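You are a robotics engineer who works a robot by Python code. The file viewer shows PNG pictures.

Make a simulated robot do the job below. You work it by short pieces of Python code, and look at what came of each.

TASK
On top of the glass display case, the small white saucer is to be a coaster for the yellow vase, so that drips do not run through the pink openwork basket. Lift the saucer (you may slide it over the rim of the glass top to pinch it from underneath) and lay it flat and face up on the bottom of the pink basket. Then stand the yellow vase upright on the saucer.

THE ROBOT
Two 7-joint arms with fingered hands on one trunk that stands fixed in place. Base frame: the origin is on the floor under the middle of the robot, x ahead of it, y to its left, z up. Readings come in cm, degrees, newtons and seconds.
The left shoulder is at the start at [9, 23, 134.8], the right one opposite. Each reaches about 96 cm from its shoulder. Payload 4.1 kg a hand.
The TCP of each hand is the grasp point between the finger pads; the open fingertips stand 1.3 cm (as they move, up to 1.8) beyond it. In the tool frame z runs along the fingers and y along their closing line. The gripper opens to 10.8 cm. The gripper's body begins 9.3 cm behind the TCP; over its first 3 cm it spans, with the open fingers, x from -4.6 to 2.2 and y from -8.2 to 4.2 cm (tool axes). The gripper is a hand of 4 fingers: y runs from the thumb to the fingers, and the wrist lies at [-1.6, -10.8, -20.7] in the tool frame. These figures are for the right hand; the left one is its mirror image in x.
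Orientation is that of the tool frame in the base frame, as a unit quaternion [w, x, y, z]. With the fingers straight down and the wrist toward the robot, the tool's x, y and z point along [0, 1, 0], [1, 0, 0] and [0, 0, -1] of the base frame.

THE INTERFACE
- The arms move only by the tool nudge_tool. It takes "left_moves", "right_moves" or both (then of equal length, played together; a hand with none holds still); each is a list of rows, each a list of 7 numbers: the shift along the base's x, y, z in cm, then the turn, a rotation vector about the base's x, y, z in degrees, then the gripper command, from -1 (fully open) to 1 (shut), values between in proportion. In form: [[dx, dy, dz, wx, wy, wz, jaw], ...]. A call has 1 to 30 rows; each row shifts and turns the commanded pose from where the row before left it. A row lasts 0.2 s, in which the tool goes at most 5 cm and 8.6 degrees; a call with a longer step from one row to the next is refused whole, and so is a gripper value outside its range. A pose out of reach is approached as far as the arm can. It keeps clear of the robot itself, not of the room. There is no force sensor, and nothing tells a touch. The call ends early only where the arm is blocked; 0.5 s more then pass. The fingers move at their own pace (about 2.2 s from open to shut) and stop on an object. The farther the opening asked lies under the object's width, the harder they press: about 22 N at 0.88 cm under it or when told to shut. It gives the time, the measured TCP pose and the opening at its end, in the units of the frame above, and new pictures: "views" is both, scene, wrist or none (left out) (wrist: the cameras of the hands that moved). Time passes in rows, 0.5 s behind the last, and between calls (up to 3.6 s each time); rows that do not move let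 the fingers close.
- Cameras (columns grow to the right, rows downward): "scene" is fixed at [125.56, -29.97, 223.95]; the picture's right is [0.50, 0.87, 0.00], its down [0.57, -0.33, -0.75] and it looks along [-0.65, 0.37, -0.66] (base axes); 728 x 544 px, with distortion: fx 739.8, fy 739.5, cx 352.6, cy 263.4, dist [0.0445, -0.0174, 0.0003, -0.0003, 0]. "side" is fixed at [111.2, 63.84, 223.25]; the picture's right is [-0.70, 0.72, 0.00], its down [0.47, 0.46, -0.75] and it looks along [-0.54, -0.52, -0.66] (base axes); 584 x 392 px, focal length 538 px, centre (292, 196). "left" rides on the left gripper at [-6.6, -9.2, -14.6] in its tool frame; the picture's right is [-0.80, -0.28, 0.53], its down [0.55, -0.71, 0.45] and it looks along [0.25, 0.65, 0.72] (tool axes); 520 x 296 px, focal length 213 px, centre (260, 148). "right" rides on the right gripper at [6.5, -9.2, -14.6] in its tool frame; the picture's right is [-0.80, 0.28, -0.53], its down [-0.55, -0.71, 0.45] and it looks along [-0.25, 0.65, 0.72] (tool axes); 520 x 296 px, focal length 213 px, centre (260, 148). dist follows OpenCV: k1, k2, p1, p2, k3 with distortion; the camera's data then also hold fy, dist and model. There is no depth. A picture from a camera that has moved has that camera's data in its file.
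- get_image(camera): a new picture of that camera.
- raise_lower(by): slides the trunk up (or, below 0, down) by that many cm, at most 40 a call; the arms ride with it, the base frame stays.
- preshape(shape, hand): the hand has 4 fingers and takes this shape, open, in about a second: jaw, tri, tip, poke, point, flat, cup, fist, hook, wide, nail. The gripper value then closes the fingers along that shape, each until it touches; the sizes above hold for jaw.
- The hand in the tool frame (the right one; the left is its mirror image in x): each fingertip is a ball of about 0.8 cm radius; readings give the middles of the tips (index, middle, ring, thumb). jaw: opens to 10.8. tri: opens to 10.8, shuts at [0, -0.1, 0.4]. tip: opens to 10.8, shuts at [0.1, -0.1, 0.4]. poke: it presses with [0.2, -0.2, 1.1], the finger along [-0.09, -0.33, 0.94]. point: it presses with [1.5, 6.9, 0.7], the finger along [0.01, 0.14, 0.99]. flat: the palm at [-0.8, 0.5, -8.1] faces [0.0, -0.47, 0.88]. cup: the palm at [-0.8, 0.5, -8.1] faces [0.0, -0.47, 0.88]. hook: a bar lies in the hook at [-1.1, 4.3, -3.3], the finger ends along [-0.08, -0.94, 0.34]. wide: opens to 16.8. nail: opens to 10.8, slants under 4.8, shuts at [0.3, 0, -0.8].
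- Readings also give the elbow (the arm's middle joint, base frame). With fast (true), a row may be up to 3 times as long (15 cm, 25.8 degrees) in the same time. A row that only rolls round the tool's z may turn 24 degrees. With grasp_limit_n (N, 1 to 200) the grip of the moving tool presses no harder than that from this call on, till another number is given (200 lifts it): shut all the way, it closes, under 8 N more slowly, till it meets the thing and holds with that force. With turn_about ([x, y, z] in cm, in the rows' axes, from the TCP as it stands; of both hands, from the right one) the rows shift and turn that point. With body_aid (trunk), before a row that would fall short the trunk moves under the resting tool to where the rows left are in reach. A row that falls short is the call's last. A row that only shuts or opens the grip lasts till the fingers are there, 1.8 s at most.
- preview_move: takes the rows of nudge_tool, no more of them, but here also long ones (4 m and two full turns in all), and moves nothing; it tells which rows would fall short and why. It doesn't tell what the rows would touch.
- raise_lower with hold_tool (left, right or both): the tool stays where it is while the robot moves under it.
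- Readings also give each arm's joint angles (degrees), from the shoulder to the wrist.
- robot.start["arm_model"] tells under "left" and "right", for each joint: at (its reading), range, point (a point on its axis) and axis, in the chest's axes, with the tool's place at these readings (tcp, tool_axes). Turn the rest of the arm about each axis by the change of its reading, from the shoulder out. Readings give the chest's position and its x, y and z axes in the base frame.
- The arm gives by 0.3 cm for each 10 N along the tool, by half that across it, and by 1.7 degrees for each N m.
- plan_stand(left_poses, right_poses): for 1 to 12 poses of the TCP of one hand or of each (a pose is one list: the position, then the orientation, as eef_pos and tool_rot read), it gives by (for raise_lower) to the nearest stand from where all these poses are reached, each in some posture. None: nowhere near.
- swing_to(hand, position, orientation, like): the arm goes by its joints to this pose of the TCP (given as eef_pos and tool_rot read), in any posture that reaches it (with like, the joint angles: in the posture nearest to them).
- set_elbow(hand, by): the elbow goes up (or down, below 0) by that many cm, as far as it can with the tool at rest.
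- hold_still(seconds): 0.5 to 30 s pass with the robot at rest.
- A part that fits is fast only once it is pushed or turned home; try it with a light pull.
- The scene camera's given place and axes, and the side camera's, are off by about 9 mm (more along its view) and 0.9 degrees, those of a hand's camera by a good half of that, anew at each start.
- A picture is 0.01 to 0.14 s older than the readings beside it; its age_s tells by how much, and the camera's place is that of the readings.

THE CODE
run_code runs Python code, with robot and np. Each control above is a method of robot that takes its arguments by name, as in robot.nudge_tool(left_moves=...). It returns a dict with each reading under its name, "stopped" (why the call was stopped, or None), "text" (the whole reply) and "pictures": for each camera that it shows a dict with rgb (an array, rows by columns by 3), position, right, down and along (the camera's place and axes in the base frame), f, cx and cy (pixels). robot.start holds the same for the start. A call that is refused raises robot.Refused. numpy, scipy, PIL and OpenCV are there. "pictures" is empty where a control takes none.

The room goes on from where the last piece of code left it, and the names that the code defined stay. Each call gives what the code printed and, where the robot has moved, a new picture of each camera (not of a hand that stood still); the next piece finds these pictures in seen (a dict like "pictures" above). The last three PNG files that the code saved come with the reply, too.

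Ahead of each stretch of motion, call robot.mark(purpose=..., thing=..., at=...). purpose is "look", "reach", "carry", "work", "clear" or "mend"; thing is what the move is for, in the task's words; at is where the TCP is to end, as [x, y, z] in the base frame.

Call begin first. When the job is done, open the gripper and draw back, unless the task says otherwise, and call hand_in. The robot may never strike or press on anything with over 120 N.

Request:
begin()

```text
The code runs in /workdir/runs/start0.
t: 0.0
left_eef_pos: [59.54, 29.61, 161.47]
left_tool_rot: [0.0, 0.707, 0.707, -0.001]
left_opening: 10.77
left_shape: jaw
left_fingertips: [[-0.82, 6.09, 0.45], [0.97, 6.09, 0.38], [2.78, 6.25, -0.08], [0.68, -6.07, 0.23]]
left_joint angles: [115.1, 66.9, -50.1, 83.7, 89.8, -111.0, 43.7]
left_elbow: [32.22, 45.54, 155.68]
right_eef_pos: [53.21, -18.34, 162.98]
right_tool_rot: [0.0, 0.708, 0.706, 0.0]
right_opening: 10.78
right_shape: jaw
right_fingertips: [[0.9, 6.12, 0.36], [-1.01, 6.3, 0.39], [-2.82, 6.15, -0.05], [-0.74, -6.02, 0.16]]
right_joint angles: [142.6, 67.1, -83.5, 92.8, 110.0, -96.9, 57.6]
right_elbow: [24.31, -42.46, 164.57]
trunk travel left (down, up): [-82.5, 11.5]
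chest position: [0.51, 0.12, 131.85]
chest axes: [[1.0, -0.0004, -0.0036], [0.0004, 1.0, -0.0003], [0.0036, 0.0003, 1.0]]
at 0 s; pictures: scene, right, left, side
```

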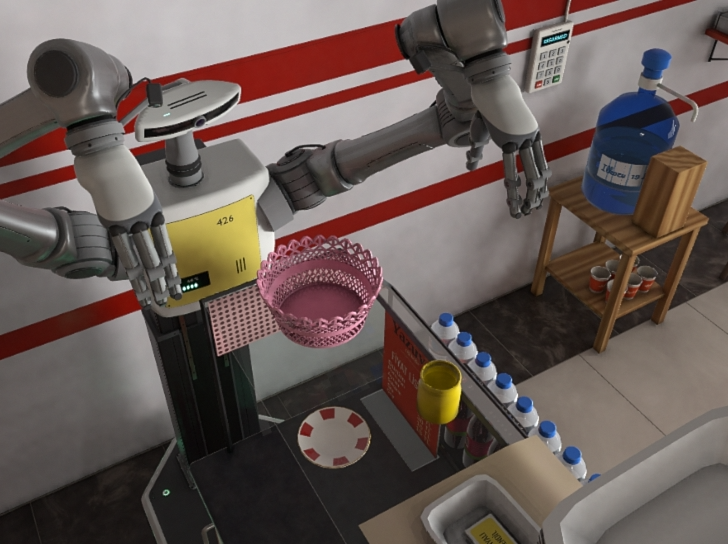

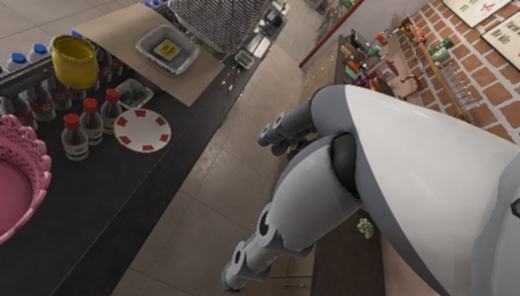

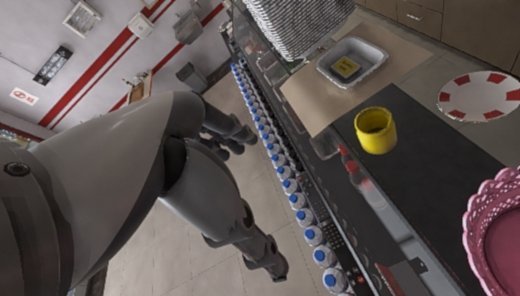

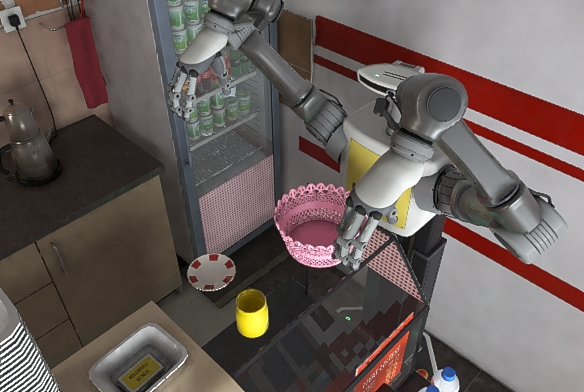

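```python
import cv2, json
from PIL import Image
S=robot.start
for k,v in S.items():
    if k not in('pictures','text'): print(k, v)
for k,p in S['pictures'].items():
    print(k,{a:(b if a!='rgb' else b.shape) for a,b in p.items()})
def save(p,name,box=None,sc=3):
    im=Image.fromarray(p['rgb'] if isinstance(p,dict) else p)
    if box: im=im.crop(box)
    im=im.resize((int(im.width*sc),int(im.height*sc)),Image.BICUBIC)
    im.save(name)
P0=S['pictures']
save(P0['scene'],'a.png',(180,200,560,544),3)
save(P0['side'],'b.png',(130,150,450,392),4)
save(P0['right'],'c.png',(0,0,300,296),4)
```

```text
stopped None
t 0.0
left_eef_pos [59.54, 29.61, 161.47]
left_tool_rot [0.0, 0.707, 0.707, -0.001]
left_opening 10.77
left_shape jaw
left_fingertips [[-0.82, 6.09, 0.45], [0.97, 6.09, 0.38], [2.78, 6.25, -0.08], [0.68, -6.07, 0.23]]
left_joint angles [115.1, 66.9, -50.1, 83.7, 89.8, -111.0, 43.7]
left_elbow [32.22, 45.54, 155.68]
right_eef_pos [53.21, -18.34, 162.98]
right_tool_rot [0.0, 0.708, 0.706, 0.0]
right_opening 10.78
right_shape jaw
right_fingertips [[0.9, 6.12, 0.36], [-1.01, 6.3, 0.39], [-2.82, 6.15, -0.05], [-0.74, -6.02, 0.16]]
right_joint angles [142.6, 67.1, -83.5, 92.8, 110.0, -96.9, 57.6]
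right_elbow [24.31, -42.46, 164.57]
trunk travel left (down, up) [-82.5, 11.5]
chest position [0.51, 0.12, 131.85]
chest axes [[1.0, -0.0004, -0.0036], [0.0004, 1.0, -0.0003], [0.0036, 0.0003, 1.0]]
arm_model {'left': {'at': [115.06, 66.91, -50.14, 83.74, 89.76, -111.04, 43.71], 'range': [[-66.0, 170.0], [-23.0, 147.0], [-147.0, 147.0], [2.0, 144.0], [-164.0, 164.0], [-115.0, 115.0], [-172.0, 172.0]], 'point': [[6.53, 16.52, 0.06], [8.49, 22.97, 3.03], [15.2, 30.4, 8.65], [31.65, 45.5, 23.8], [36.76, 40.97, 32.46], [47.5, 31.22, 50.79], [50.84, 31.22, 46.42]], 'axis': [[0.0011, -0.9552, -0.2958], [-0.4267, -0.268, 0.8638], [-0.5839, -0.6477, -0.4894], [0.7702, -0.2514, -0.5862], [-0.3188, 0.6444, -0.6951], [-0.5492, -0.7233, -0.4186], [-0.6065, 0.0004, 0.7951]], 'slides': [False, False, False, False, False, False, False], 'tcp': [58.45, 29.59, 30.16], 'tool_axes': [[-0.0003, 1.0, -0.0007], [1.0, 0.0003, 0.0059], [0.0059, -0.0007, -1.0]]}, 'right': {'at': [142.63, 67.13, -83.5, 92.8, 110.03, -96.95, 57.58], 'range': [[-66.0, 170.0], [-23.0, 147.0], [-147.0, 147.0], [2.0, 144.0], [-164.0, 164.0], [-115.0, 115.0], [-172.0, 172.0]], 'point': [[6.53, -16.61, 0.05], [7.84, -22.82, 3.78], [12.29, -29.48, 12.0], [23.86, -42.48, 32.63], [28.84, -35.34, 39.4], [41.08, -20.06, 52.16], [44.42, -20.06, 47.79]], 'axis': [[-0.0011, -0.9554, 0.2952], [0.7968, -0.1792, -0.577], [0.388, -0.5803, 0.716], [-0.8441, 0.0881, 0.5288], [0.3505, 0.837, 0.4202], [0.6702, -0.5376, 0.5117], [0.6069, 0.0003, -0.7948]], 'slides': [False, False, False, False, False, False, False], 'tcp': [52.04, -18.43, 31.54], 'tool_axes': [[0.0012, 1.0, 0.0012], [1.0, -0.0012, 0.0064], [0.0064, 0.0012, -1.0]]}}
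scene {'position': array([125.56, -29.97, 223.95]), 'right': array([0.5001, 0.866 , 0.    ]), 'down': array([ 0.5733, -0.3311, -0.7495]), 'along': array([-0.649 ,  0.3748, -0.662 ]), 'f': 739.8, 'cx': 352.6, 'cy': 263.4, 'fy': 739.5, 'dist': array([ 0.0445, -0.0174,  0.0003, -0.0003,  0.    ]), 'model': 'radial', 'age_s': 0.025, 'rgb': (544, 728, 3)}
right {'position': array([ 44.18, -11.61, 177.46]), 'right': array([ 0.2831, -0.7984,  0.5315]), 'down': array([-0.7069, -0.5482, -0.4469]), 'along': array([ 0.6481, -0.2492, -0.7196]), 'f': 213.4, 'cx': 260.0, 'cy': 148.0, 'age_s': 0.046, 'rgb': (296, 520, 3)}
left {'position': array([ 50.4 ,  23.14, 176.16]), 'right': array([-0.2833, -0.7988, -0.5307]), 'down': array([-0.707 ,  0.5478, -0.4473]), 'along': array([ 0.648 ,  0.2484, -0.72  ]), 'f': 213.4, 'cx': 260.0, 'cy': 148.0, 'age_s': 0.039, 'rgb': (296, 520, 3)}
side {'position': array([111.2 ,  63.84, 223.25]), 'right': array([-0.6977,  0.7164,  0.    ]), 'down': array([ 0.4729,  0.4607, -0.7511]), 'along': array([-0.538 , -0.5241, -0.6602]), 'f': 538.5, 'cx': 292.0, 'cy': 196.0, 'age_s': 0.038, 'rgb': (392, 584, 3)}
at 0 s; pictures: a.png, b.png, c.png
```

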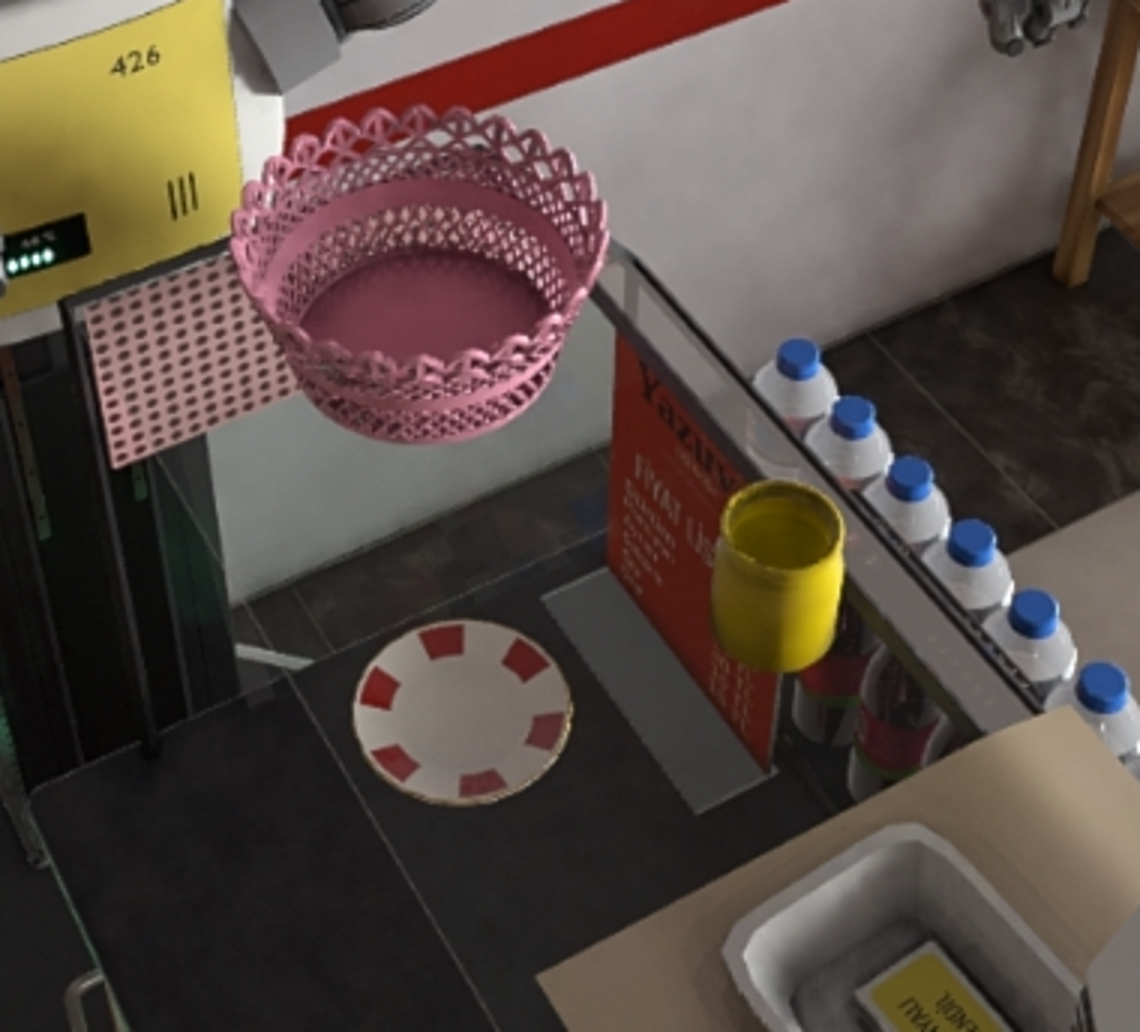

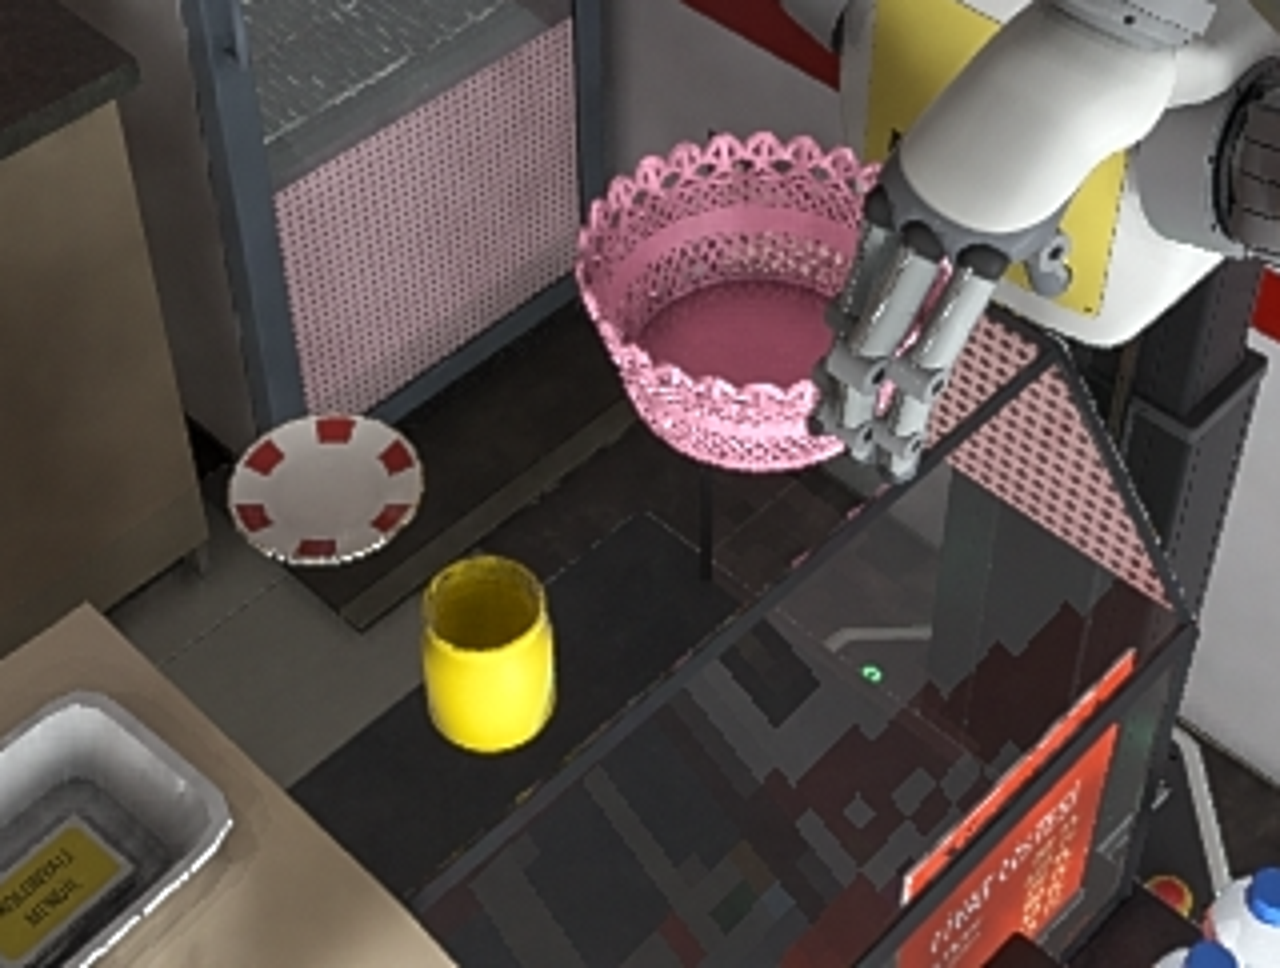

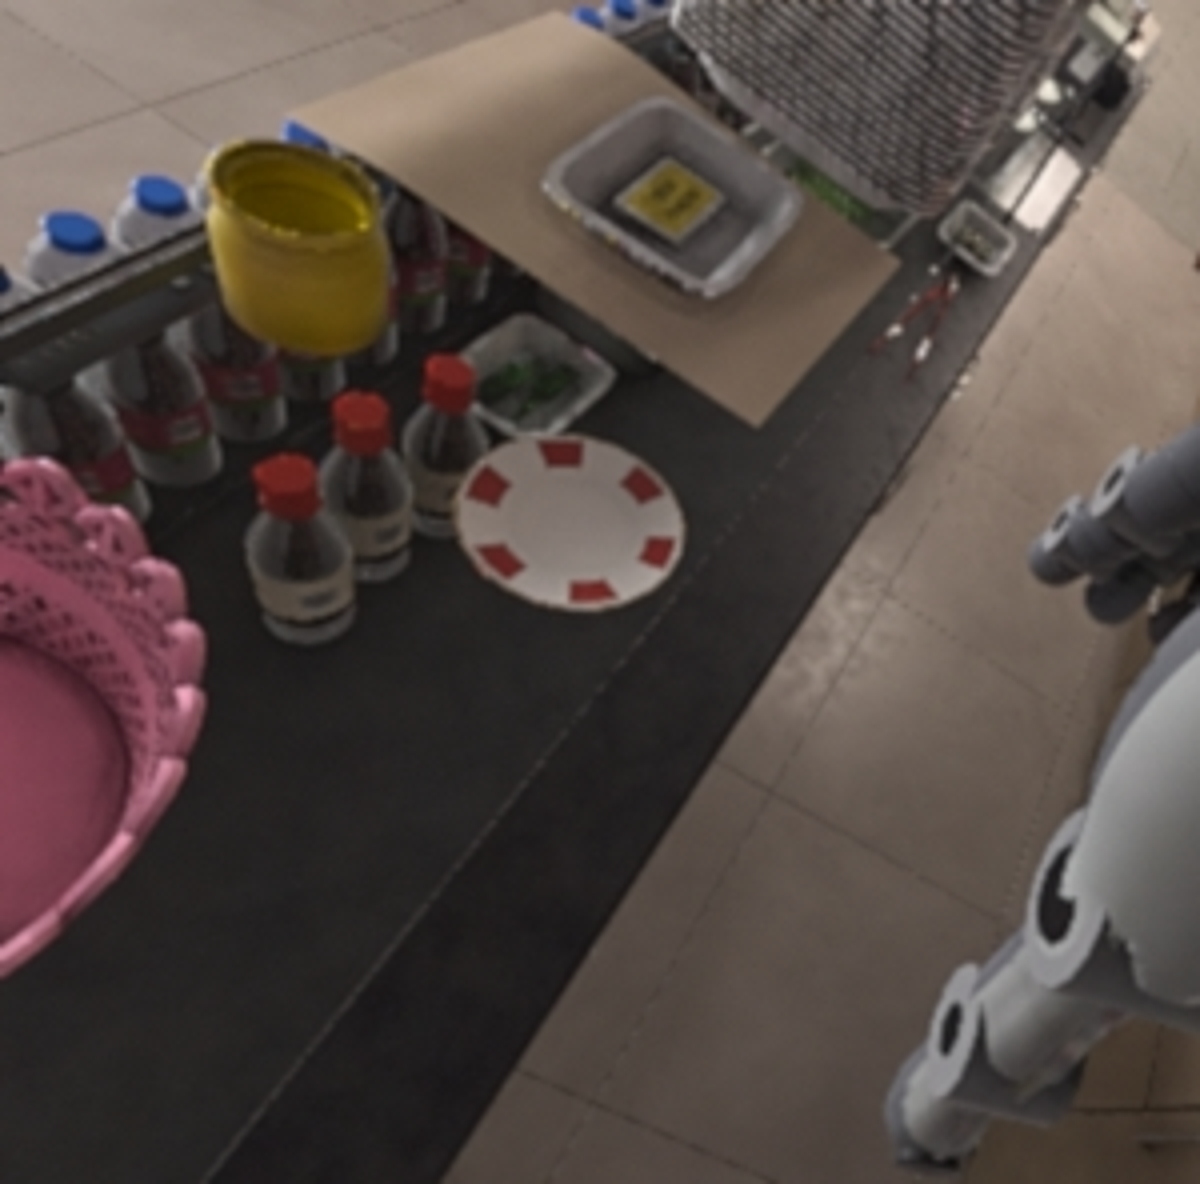

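```python
save(P0['left'],'a.png',(260,0,520,296),4)
save(P0['scene'],'b.png',(270,385,400,485),9)
save(P0['side'],'c.png',(170,235,290,345),9)
```

```text
at 0 s; pictures: a.png, b.png, c.png
```

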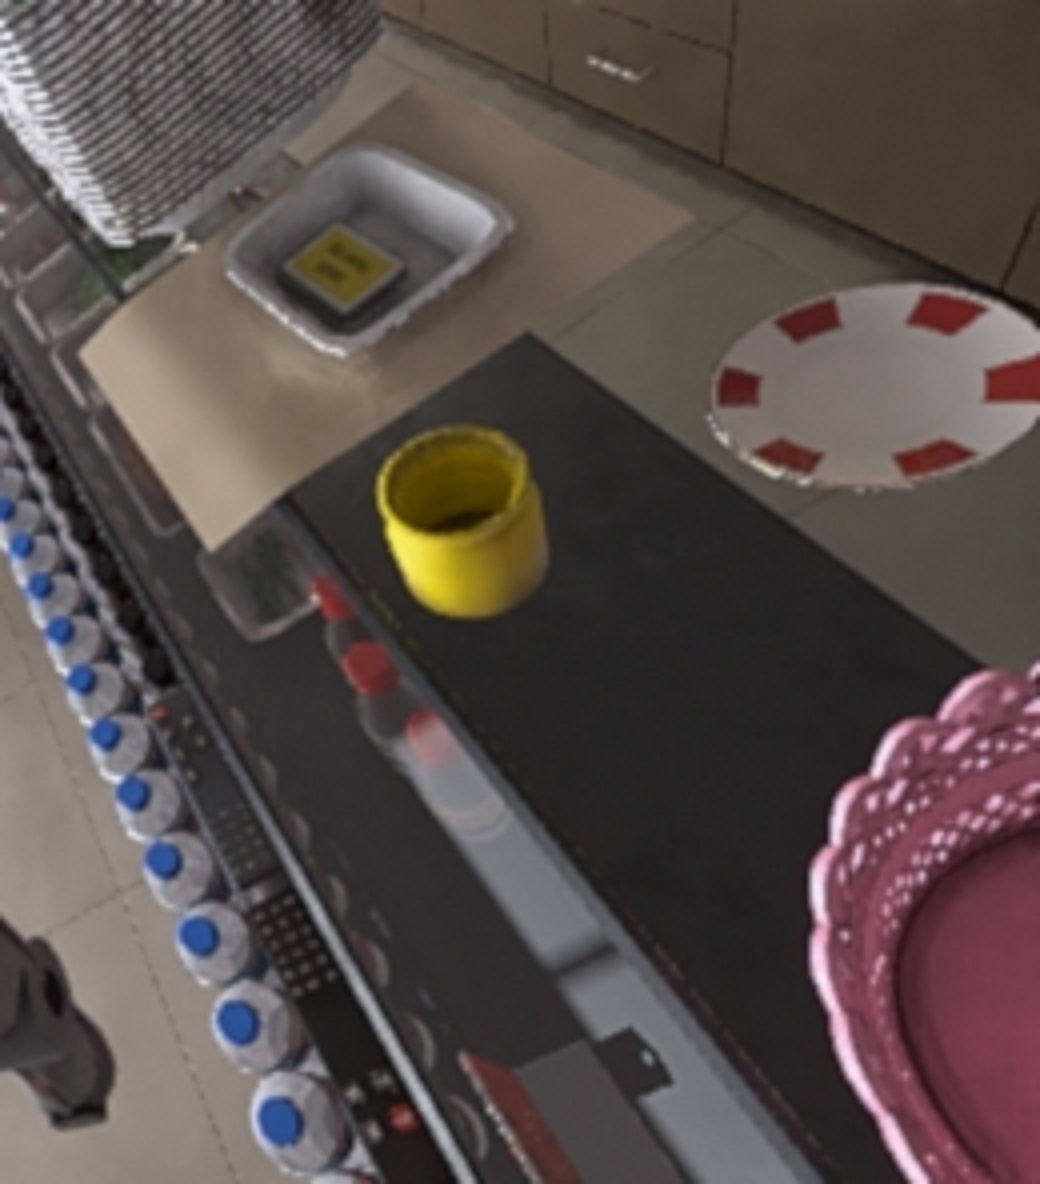

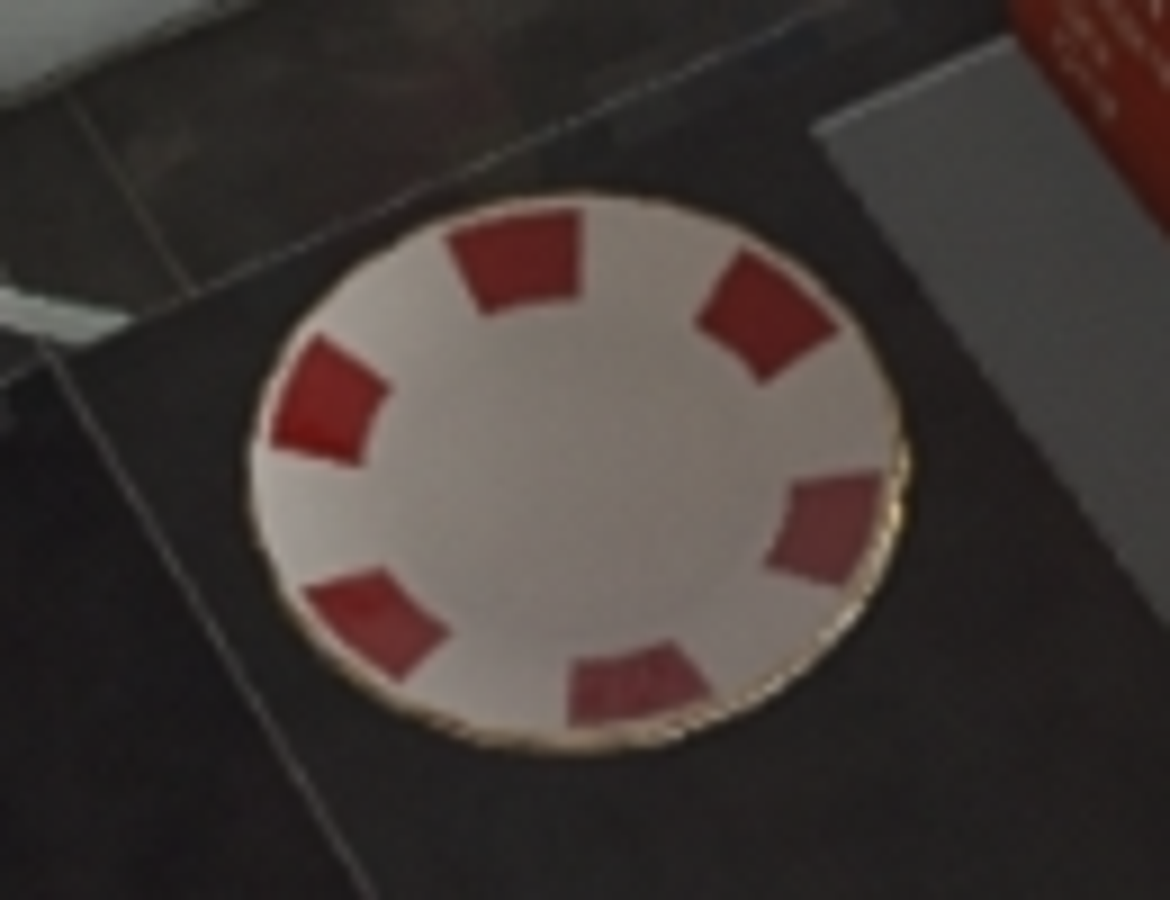

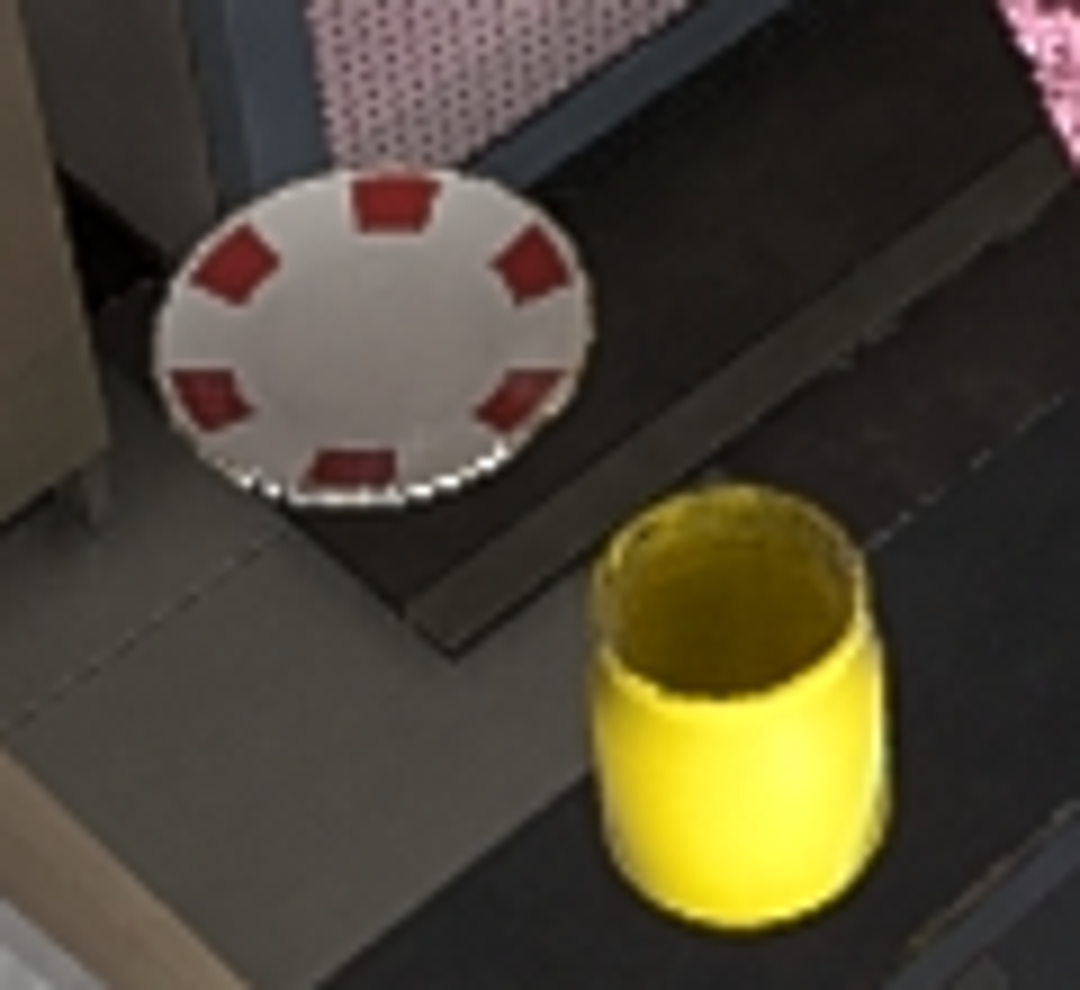

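```python
from scipy.optimize import least_squares
from scipy.spatial.transform import Rotation as Rot
def camR(p): 
    R=np.array([p['right'],p['down'],p['along']],float)
    u,s,vt=np.linalg.svd(R); return u@vt
def proj(p,X):
    X=np.atleast_2d(X).astype(float); c=(X-p['position'])@camR(p).T
    x=c[:,0]/c[:,2]; y=c[:,1]/c[:,2]
    if 'dist' in p:
        k1,k2,p1,p2,k3=p['dist']; r2=x*x+y*y; d=1+k1*r2+k2*r2**2+k3*r2**3
        x,y=x*d+2*p1*x*y+p2*(r2+2*x*x), y*d+p1*(r2+2*y*y)+2*p2*x*y
    return np.c_[p['f']*x+p['cx'],p.get('fy',p['f'])*y+p['cy']]
def ray(p,uv):
    x=(uv[0]-p['cx'])/p['f']; y=(uv[1]-p['cy'])/p.get('fy',p['f'])
    if 'dist' in p:
        K=np.eye(3); x,y=cv2.undistortPoints(np.array([[[x,y]]],float),K,np.array(p['dist'],float))[0,0]
    d=camR(p).T@np.array([x,y,1.]); return d/np.linalg.norm(d)
def onz(p,uv,z):
    d=ray(p,uv); return p['position']+d*(z-p['position'][2])/d[2]
def tri(obs):
    A=np.zeros((3,3));b=np.zeros(3)
    for p,uv in obs:
        d=ray(p,uv);M=np.eye(3)-np.outer(d,d);A+=M;b+=M@p['position']
    X=np.linalg.solve(A,b)
    return X,[np.round(proj(p,X)[0]-uv,1) for p,uv in obs]
np.set_printoptions(precision=2,suppress=True,linewidth=150)
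def redblobs(p,box):
    im=p['rgb'].astype(float); r,g,b=im[...,0],im[...,1],im[...,2]
    m=((r>1.45*g)&(r>1.4*b)&(r>60)).astype(np.uint8)
    mm=np.zeros_like(m); mm[box[1]:box[3],box[0]:box[2]]=1
    n,l,st,ce=cv2.connectedComponentsWithStats(m*mm)
    return [(ce[i],st[i,4]) for i in range(1,n) if st[i,4]>8]
for k,box in dict(scene=(295,400,375,472),side=(185,250,240,295),right=(112,106,175,155),left=(435,65,520,125)).items():
    print(k,redblobs(P0[k],box))
print(tri([(P0['scene'],(334.3,437.5)),(P0['side'],(211.5,272.3)),(P0['right'],(142.5,130.5)),(P0['left'],(482,96))]))
# vase top
print(tri([(P0['scene'],(180+782/3,200+528/3)),(P0['side'],(170+730/9,235+595/9)),(P0['right'],(293/4,188/4)),(P0['left'],(260+453/4,480/4))]))
# cardboard corners
print(tri([(P0['scene'],(180+537/3,200+976/3)),(P0['side'],(130+86/4,150+603/4)),(P0['right'],(757/4,428/4)),(P0['left'],(260+695/4,216/4))]))
print(tri([(P0['scene'],(180+1073/3,200+706/3)),(P0['right'],(287/4,113/4)),(P0['left'],(260+210/4,552/4))]))
```

```text
scene [(array([327.33, 413.28]), np.int32(131)), (array([354.42, 419.65]), np.int32(124)), (array([305.92, 429.56]), np.int32(126)), (array([361.46, 443.18]), np.int32(102)), (array([311.34, 453.4 ]), np.int32(107)), (array([339.97, 460.76]), np.int32(88))]
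side [(array([213.18, 257.  ]), np.int32(56)), (array([195.86, 264.1 ]), np.int32(51)), (array([228.78, 264.1 ]), np.int32(41)), (array([192.73, 278.59]), np.int32(41)), (array([226.95, 278.76]), np.int32(37)), (array([208.97, 286.5 ]), np.int32(34))]
right [(array([139.82, 112.65]), np.int32(57)), (array([121.61, 121.19]), np.int32(64)), (array([159.96, 120.82]), np.int32(49)), (array([163.84, 137.5 ]), np.int32(44)), (array([124.83, 139.46]), np.int32(54)), (array([147.5 , 147.36]), np.int32(42))]
left [(array([495.65,  77.83]), np.int32(127)), (array([462.16,  79.68]), np.int32(100)), (array([513.31,  94.86]), np.int32(125)), (array([444.18,  96.36]), np.int32(77)), (array([457.1 , 113.58]), np.int32(78)), (array([492.38, 114.01]), np.int32(104))]
(array([ 68.92,  -1.32, 134.89]), [array([-6.2, -1.4]), array([0.2, 0.1]), array([ 2.2, -2.3]), array([-5.3,  3.9])])
(array([ 71.79,  14.67, 141.74]), [array([-5.8, -0.8]), array([-0.4,  1.4]), array([ 1.6, -2.5]), array([-2.5,  2.5])])
(array([ 82.13,  -4.79, 133.95]), [array([-5.7, -0.2]), array([-0.1,  1. ]), array([ 0.6, -2.8]), array([-0.6,  2.6])])
(array([ 82.61,  25.18, 132.65]), [array([-5.8,  2.3]), array([ 0.1, -1.7]), array([-2.6,  1.1])])
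at 0 s; pictures: none, as the robot has not moved
```

```python
from PIL import ImageDraw
def Rq(q): return Rot.from_quat([q[1],q[2],q[3],q[0]]).as_matrix()
def tips(r,h): return np.array(r[h+'_eef_pos'])+np.array(r[h+'_fingertips'])@Rq(r[h+'_tool_rot']).T
def over(p,name,box,sc,pts=(),lines=(),grid=0):
    im=Image.fromarray(p['rgb']).crop(box); im=im.resize((int(im.width*sc),int(im.height*sc)),Image.BICUBIC)
    d=ImageDraw.Draw(im)
    for X in pts:
        u,v=(proj(p,X)[0]-box[:2])*sc; d.ellipse([u-3,v-3,u+3,v+3],outline=(0,255,0))
    for L in lines:
        uv=(proj(p,L)-box[:2])*sc; d.line([tuple(a) for a in uv],fill=(0,255,255),width=1)
    if isinstance(name,str): im.save(name)
    return im
def sheet(ims,name,cols=2):
    w=max(i.width for i in ims);h=max(i.height for i in ims);rows=(len(ims)+cols-1)//cols
    o=Image.new('RGB',(w*cols,h*rows))
    for n,i in enumerate(ims): o.paste(i,((n%cols)*w,(n//cols)*h))
    o.save(name)
T=list(tips(S,'left'))+list(tips(S,'right'))
sheet([over(P0['scene'],None,(110,220,210,320),7,T),over(P0['scene'],None,(455,130,555,230),7,T),over(P0['side'],None,(155,40,255,140),7,T),over(P0['side'],None,(315,185,415,285),7,T)],'a.png')
sheet([over(P0['right'],None,(200,80,400,296),4,T),over(P0['left'],None,(120,80,320,296),4,T)],'b.png')
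for k,box in dict(scene=(295,400,375,472),side=(185,250,240,295),right=(112,106,175,155),left=(435,65,520,125)).items():
    print(k,[onz(P0[k],c+.5,135)[:2] for c,a in redblobs(P0[k],box)])
```

```text
scene [array([65.53,  0.48]), array([68.52,  3.36]), array([66.51, -3.57]), array([72.53,  2.19]), array([70.46, -4.75]), array([73.51, -1.86])]
side [array([65.94, -4.26]), array([69.88, -5.35]), array([64.9 , -0.24]), array([72.87, -2.61]), array([67.86,  2.6 ]), array([71.83,  1.5 ])]
right [array([71.37,  1.34]), array([67.45,  2.47]), array([72.33, -2.68]), array([69.3 , -5.52]), array([64.47, -0.35]), array([65.45, -4.37])]
left [array([70.44, -5.73]), array([73.37, -2.9 ]), array([66.5 , -4.62]), array([72.37,  1.09]), array([68.38,  2.26]), array([65.47, -0.62])]
at 0 s; pictures: a.png, b.png
```

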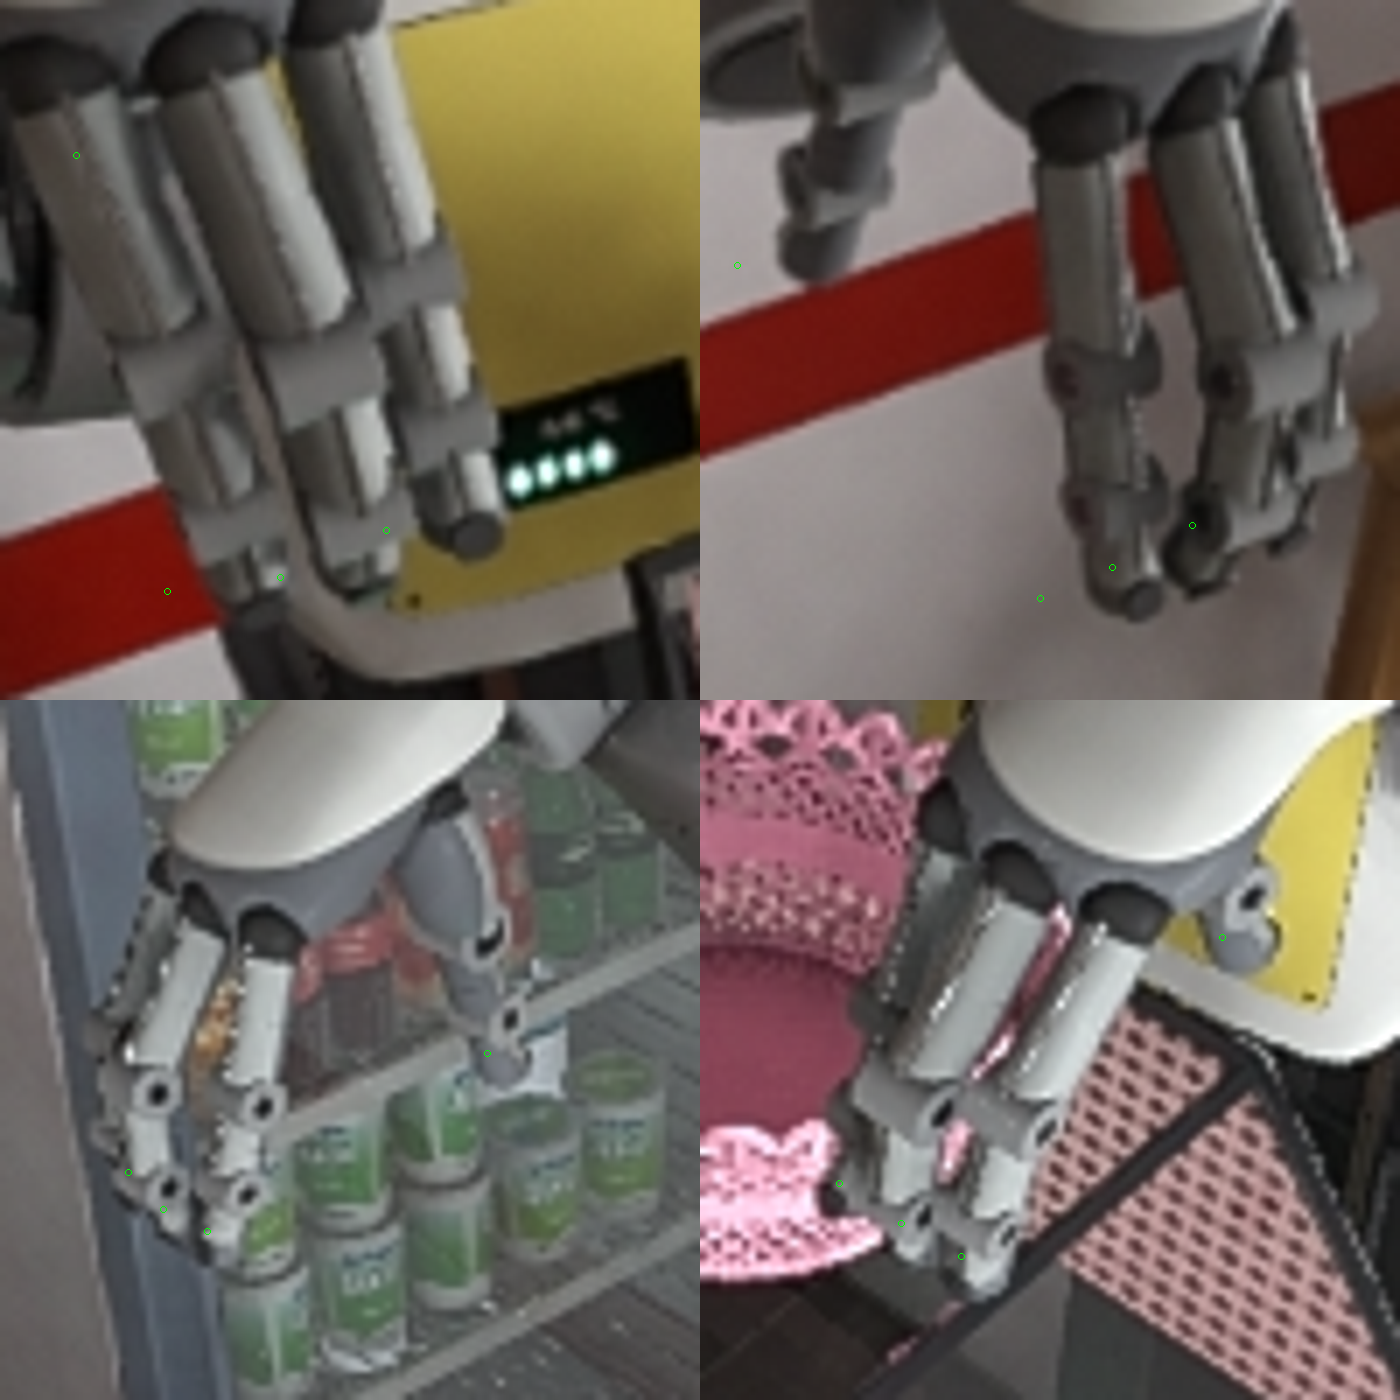

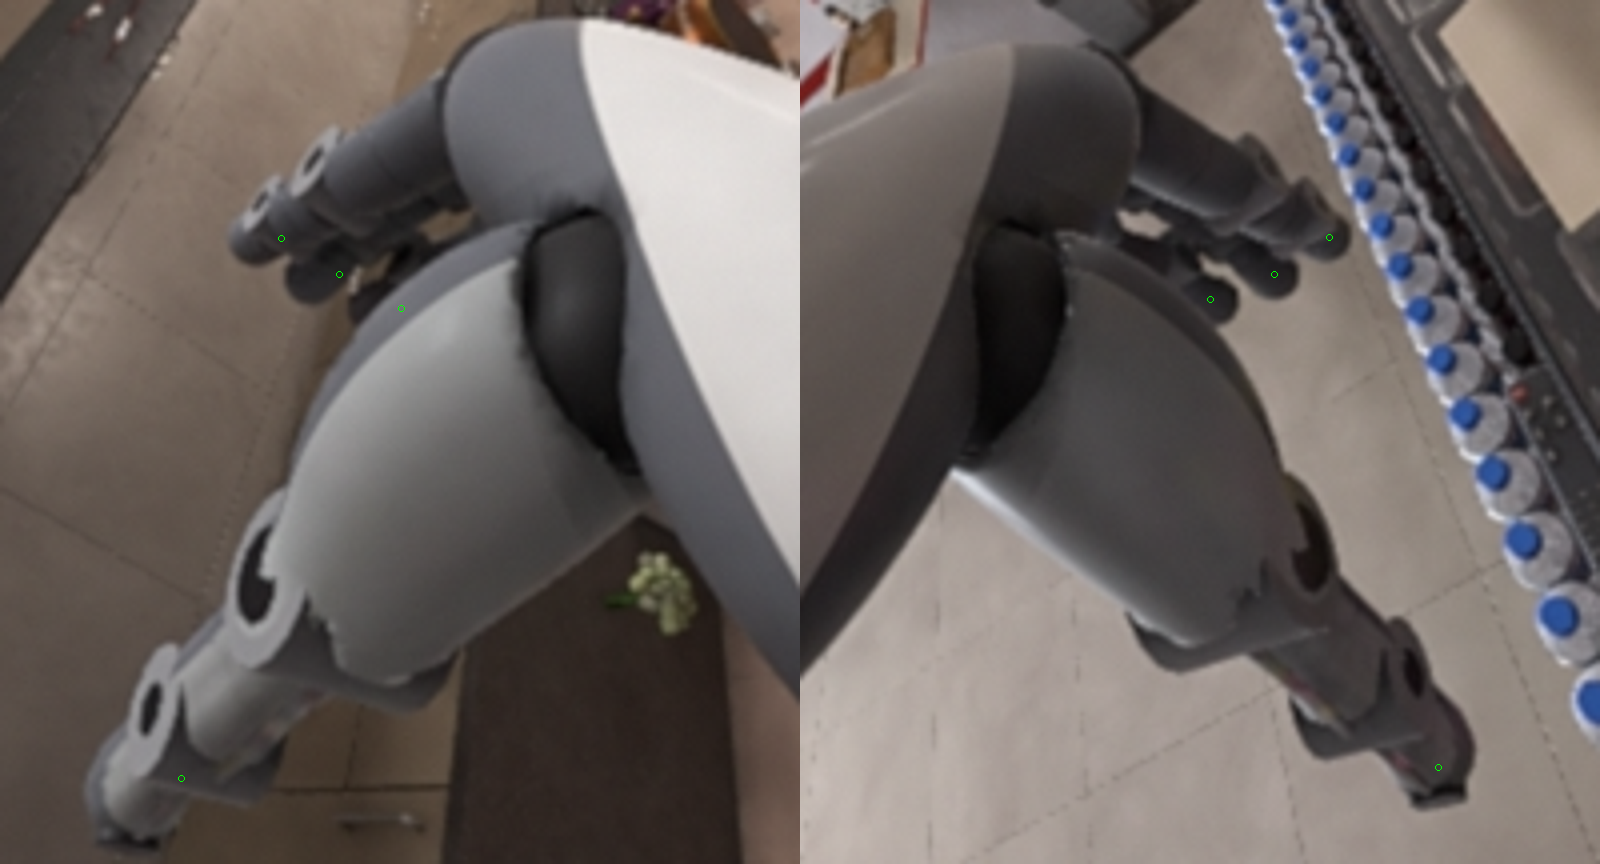

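```python
TL=tips(S,'left');TR=tips(S,'right')
def bx(o,sc,u,v): return np.array([o[0]+u/sc,o[1]+v/sc])
known=[('scene',TR[0],bx((110,220),7,463,520),1.2),('scene',TR[1],bx((110,220),7,355,570),2),
('scene',TL[0],bx((455,130),7,422,585),1.2),('scene',TL[1],bx((455,130),7,495,560),1.5),('scene',TL[3],bx((455,130),7,115,248),1.2),
('side',TR[3],bx((155,40),7,503,362),1),('side',TR[0],bx((155,40),7,228,538),1.2),('side',TL[3],bx((315,185),7,543,243),1),('side',TL[2],bx((315,185),7,285,570),1.2),
('right',TR[0],bx((200,80),4,255,240),1.2),('right',TR[1],bx((200,80),4,312,277),1.2),('right',TR[3],bx((200,80),4,135,795),3),
('left',TL[0],bx((120,80),4,525,235),1.2),('left',TL[1],bx((120,80),4,472,272),1.2),('left',TL[2],bx((120,80),4,413,300),1.2),('left',TL[3],bx((120,80),4,640,760),3)]
boxes=dict(scene=(295,400,375,472),side=(185,250,240,295),right=(112,106,175,155),left=(435,65,520,125))
feat=[{} for i in range(6)]
for k,box in boxes.items():
    B=[c+.5 for c,a in redblobs(P0[k],box)]; W=np.array([onz(P0[k],c,135)[:2] for c in B]); W-=W.mean(0)
    for c,w in zip(B,W):
        i=int(round((np.degrees(np.arctan2(w[1],w[0]))+15)/60))%6
        if k=='left' and c[0]>510: continue
        feat[i][k]=(c,0.4)
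feat.append({'scene':(bx((180,200),3,782,528),1),'side':(bx((170,235),9,730,595),1),'right':(bx((0,0),4,293,188),1),'left':(bx((260,0),4,453,480),1)})
feat.append({'scene':(bx((180,200),3,537,976),.6),'side':(bx((130,150),4,86,603),.6),'right':(bx((0,0),4,757,428),.6),'left':(bx((260,0),4,695,216),.8)})
feat.append({'scene':(bx((180,200),3,1073,706),.6),'right':(bx((0,0),4,287,113),.8),'left':(bx((260,0),4,210,552),.6)})
feat.append({'right':(bx((0,0),4,898,262),.7),'left':(bx((260,0),4,418,82),.8)})
feat.append({'right':(bx((0,0),4,558,12),.8),'left':(bx((260,0),4,80,355),.8)})
# yellow card centre
feat.append({'right':(bx((0,0),4,670,199),.7),'left':(bx((260,0),4,341,267),.7)})
# red caps
feat.append({'right':(bx((0,0),4,287,480),1),'left':(bx((260,0),4,428,735),1.2)})
feat.append({'right':(bx((0,0),4,361,418),1),'left':(bx((260,0),4,370,665),1)})
names=['scene','side','right','left']
def adj(p,d):
    q=dict(p); R=Rot.from_rotvec(np.radians(d[3:])).as_matrix()@camR(p)
    q['position']=p['position']+camR(p).T@d[:3]; q['right'],q['down'],q['along']=R; return q
X0=np.array([tri([(P0[k],v[0]) for k,v in f.items()])[0] for f in feat])
def res(x):
    D=x[:24].reshape(4,6);X=x[24:].reshape(-1,3);C={k:adj(P0[k],D[i]) for i,k in enumerate(names)};r=[]
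    for i,k in enumerate(names):
        s=1 if i<2 else .55
        r+=list(D[i]/(s*np.array([.5,.5,.8,.6,.6,.6])))
    for k,P,uv,s in known: r+=list((proj(C[k],P)[0]-uv)/s)
    for f,P in zip(feat,X):
        for k,(uv,s) in f.items(): r+=list((proj(C[k],P)[0]-uv)/s)
    return np.array(r)
o=least_squares(res,np.r_[np.zeros(24),X0.ravel()],loss='soft_l1')
DC=dict(zip(names,o.x[:24].reshape(4,6)));print(DC);print(o.x[24:].reshape(-1,3));print(res(o.x))
cov=np.linalg.inv(o.jac.T@o.jac);print(np.sqrt(np.diag(cov))[24:30])
C0={k:adj(P0[k],DC[k]) for k in names}
```

```text
{'scene': array([-0.33, -0.02,  0.4 ,  0.14,  0.63, -0.02]), 'side': array([-0.17,  0.04,  0.3 , -0.15,  0.17, -0.04]), 'right': array([ 0.67,  0.05,  0.22, -0.32, -0.11,  0.29]), 'left': array([ 0.01,  0.03, -0.48, -0.02, -0.17, -0.29])}
[[ 72.94  -3.22 135.01]
 [ 71.93   0.82 135.  ]
 [ 67.95   1.95 135.  ]
 [ 64.99  -0.92 134.99]
 [ 66.    -4.96 135.01]
 [ 69.94  -6.07 134.98]
 [ 71.64  13.92 141.74]
 [ 82.03  -5.5  134.11]
 [ 82.16  24.36 132.97]
 [105.57  -5.35 133.63]
 [105.57  24.25 132.53]
 [ 93.09   7.84 135.38]
 [ 73.98  19.24 110.18]
 [ 80.8   19.56 110.59]]
[-0.65 -0.03  0.5   0.24  1.04 -0.03 -0.34  0.08  0.38 -0.25  0.29 -0.07  2.43  0.17  0.5  -0.98 -0.32  0.88  0.03  0.12 -1.08 -0.05 -0.52 -0.87
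 -0.26 -0.08  0.02 -0.26 -0.1  -0.19 -0.14 -0.69 -0.13  0.19  0.05 -0.1  -0.63  0.18  0.17  0.4  -0.22 -0.43 -0.13  0.16  0.27  0.17  0.07 -0.48
  0.47  0.49  0.34  0.3  -0.44 -0.32 -0.39 -0.87 -0.3  -0.1   0.45  0.25  0.25  0.08 -0.3  -0.21 -0.11 -0.3  -0.47  0.01  0.17  0.13 -0.22  0.31
  0.13 -0.01 -0.06  0.27 -0.3   0.14  0.19 -0.34  0.36 -0.04 -0.14  0.09  0.02  0.13  0.21 -0.02  0.19  0.13  0.11 -0.29  0.04  0.1   0.65  0.22
 -0.06 -0.28  0.13 -0.18  0.5   0.26 -0.04 -0.7  -0.01  0.22  0.59  0.28 -0.28  0.2  -0.37  0.39  0.52 -0.28 -0.05 -1.21 -0.14  0.26 -0.69  0.52
 -1.74 -0.06 -1.   -0.61  0.07 -0.08  0.06  0.08 -0.18  0.21 -0.16 -0.25  0.13 -0.15  0.1   0.16  0.12 -0.15  0.09  0.23  0.04 -0.05  0.03  0.06]
[0.13 0.1  0.17 0.12 0.1  0.17]
at 0 s; pictures: none, as the robot has not moved
```

```python
from scipy.ndimage import map_coordinates
def circ(c,r,z,n=73):
    t=np.linspace(0,2*np.pi,n); return np.c_[c[0]+r*np.cos(t),c[1]+r*np.sin(t),np.full(n,z)]
def topview(p,z,xr,yr,s=40):
    xs=np.arange(xr[1],xr[0],-1/s); ys=np.arange(yr[1],yr[0],-1/s)
    G=np.stack(np.meshgrid(xs,ys,indexing='ij'),-1); P=np.c_[G.reshape(-1,2),np.full(G.shape[0]*G.shape[1],z)]
    uv=(proj(p,P)-.5).astype(np.float32).reshape(G.shape)
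    return cv2.remap(p['rgb'],uv[...,0],uv[...,1],cv2.INTER_CUBIC)
sc0=np.array([68.96,-2.07])
# rim edge points
def edgepts(p,c,z,r0=4.6,r1=6.3):
    out=[]
    g=p['rgb'].astype(float).mean(2)
    for t in np.radians(np.arange(-15+30,375,60)[:,None]+np.array([-10,0,10])).ravel():
        rs=np.linspace(r0,r1,80); P=np.c_[c[0]+rs*np.cos(t),c[1]+rs*np.sin(t),np.full(80,z)]
        uv=proj(p,P); v=map_coordinates(g,[uv[:,1]-.5,uv[:,0]-.5],order=3,mode='nearest')
        i=np.argmin(np.gradient(v))
        if 2<i<77 and uv[i,0]<p['rgb'].shape[1]-3: out.append(uv[i])
    return out
E={k:edgepts(C0[k],sc0,135.3) for k in names}
def rr(x): return np.concatenate([[np.linalg.norm(onz(C0[k],uv,x[2])[:2]-x[:2])-x[3] for uv in E[k]] for k in names])
o=least_squares(rr,[69,-2,135.3,5.3],loss='soft_l1',f_scale=.05);print('rim',o.x,np.std(rr(o.x)))
# patch corners in the scene picture
outer=[(445,235),(582,208),(745,247),(838,328),(881,472),(843,588),(712,695),(568,727),(400,682),(303,591),(271,443),(320,335)]
inner=[(485,317),(580,296),(695,320),(762,384),(792,482),(765,566),(672,642),(570,662),(452,631),(385,567),(360,465),(390,388)]
for pts in (outer,inner):
    f=lambda x:[np.linalg.norm(onz(C0['scene'],bx((270,385),9,*u),x[0])[:2]-sc0)-x[1] for u in pts]
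    o2=least_squares(f,[135,4]);print(o2.x,np.std(f(o2.x)))
# glass edge: line in two cameras
def plane(p,a,b):
    n=np.cross(ray(p,a),ray(p,b)); n/=np.linalg.norm(n); return n,n@p['position']
L1=(bx((180,200),3,287,675),bx((180,200),3,495,1030)); L2=(bx((0,0),4,205,1180),bx((0,0),4,740,513))
for z in (132,133,133.5,134,134.5,135):
    print(z,[onz(C0['scene'],u,z)[:2] for u in L1],[onz(C0['right'],u,z)[:2] for u in L2])
ims=[Image.fromarray(topview(C0[k],133.7,(30,95),(-20,30),14)) for k in names]
sheet(ims,'a.png',2)
```

```text
rim [ 69.01  -2.04 135.12   5.2 ] 0.1492321576384171
[135.21   4.85] 0.022857133785106516
[134.78   3.44] 0.02439883424123051
132 [array([60.87, -7.68]), array([82.26, -7.72])] [array([41.23, -7.84]), array([77.13, -7.83])]
133 [array([61.57, -7.93]), array([82.73, -7.96])] [array([41.31, -7.93]), array([76.42, -7.92])]
133.5 [array([61.92, -8.05]), array([82.96, -8.08])] [array([41.34, -7.98]), array([76.06, -7.97])]
134 [array([62.27, -8.17]), array([83.2, -8.2])] [array([41.38, -8.03]), array([75.7 , -8.02])]
134.5 [array([62.62, -8.3 ]), array([83.43, -8.33])] [array([41.41, -8.08]), array([75.35, -8.07])]
135 [array([62.97, -8.42]), array([83.66, -8.45])] [array([41.45, -8.13]), array([74.99, -8.12])]
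at 0 s; pictures: a.png
```

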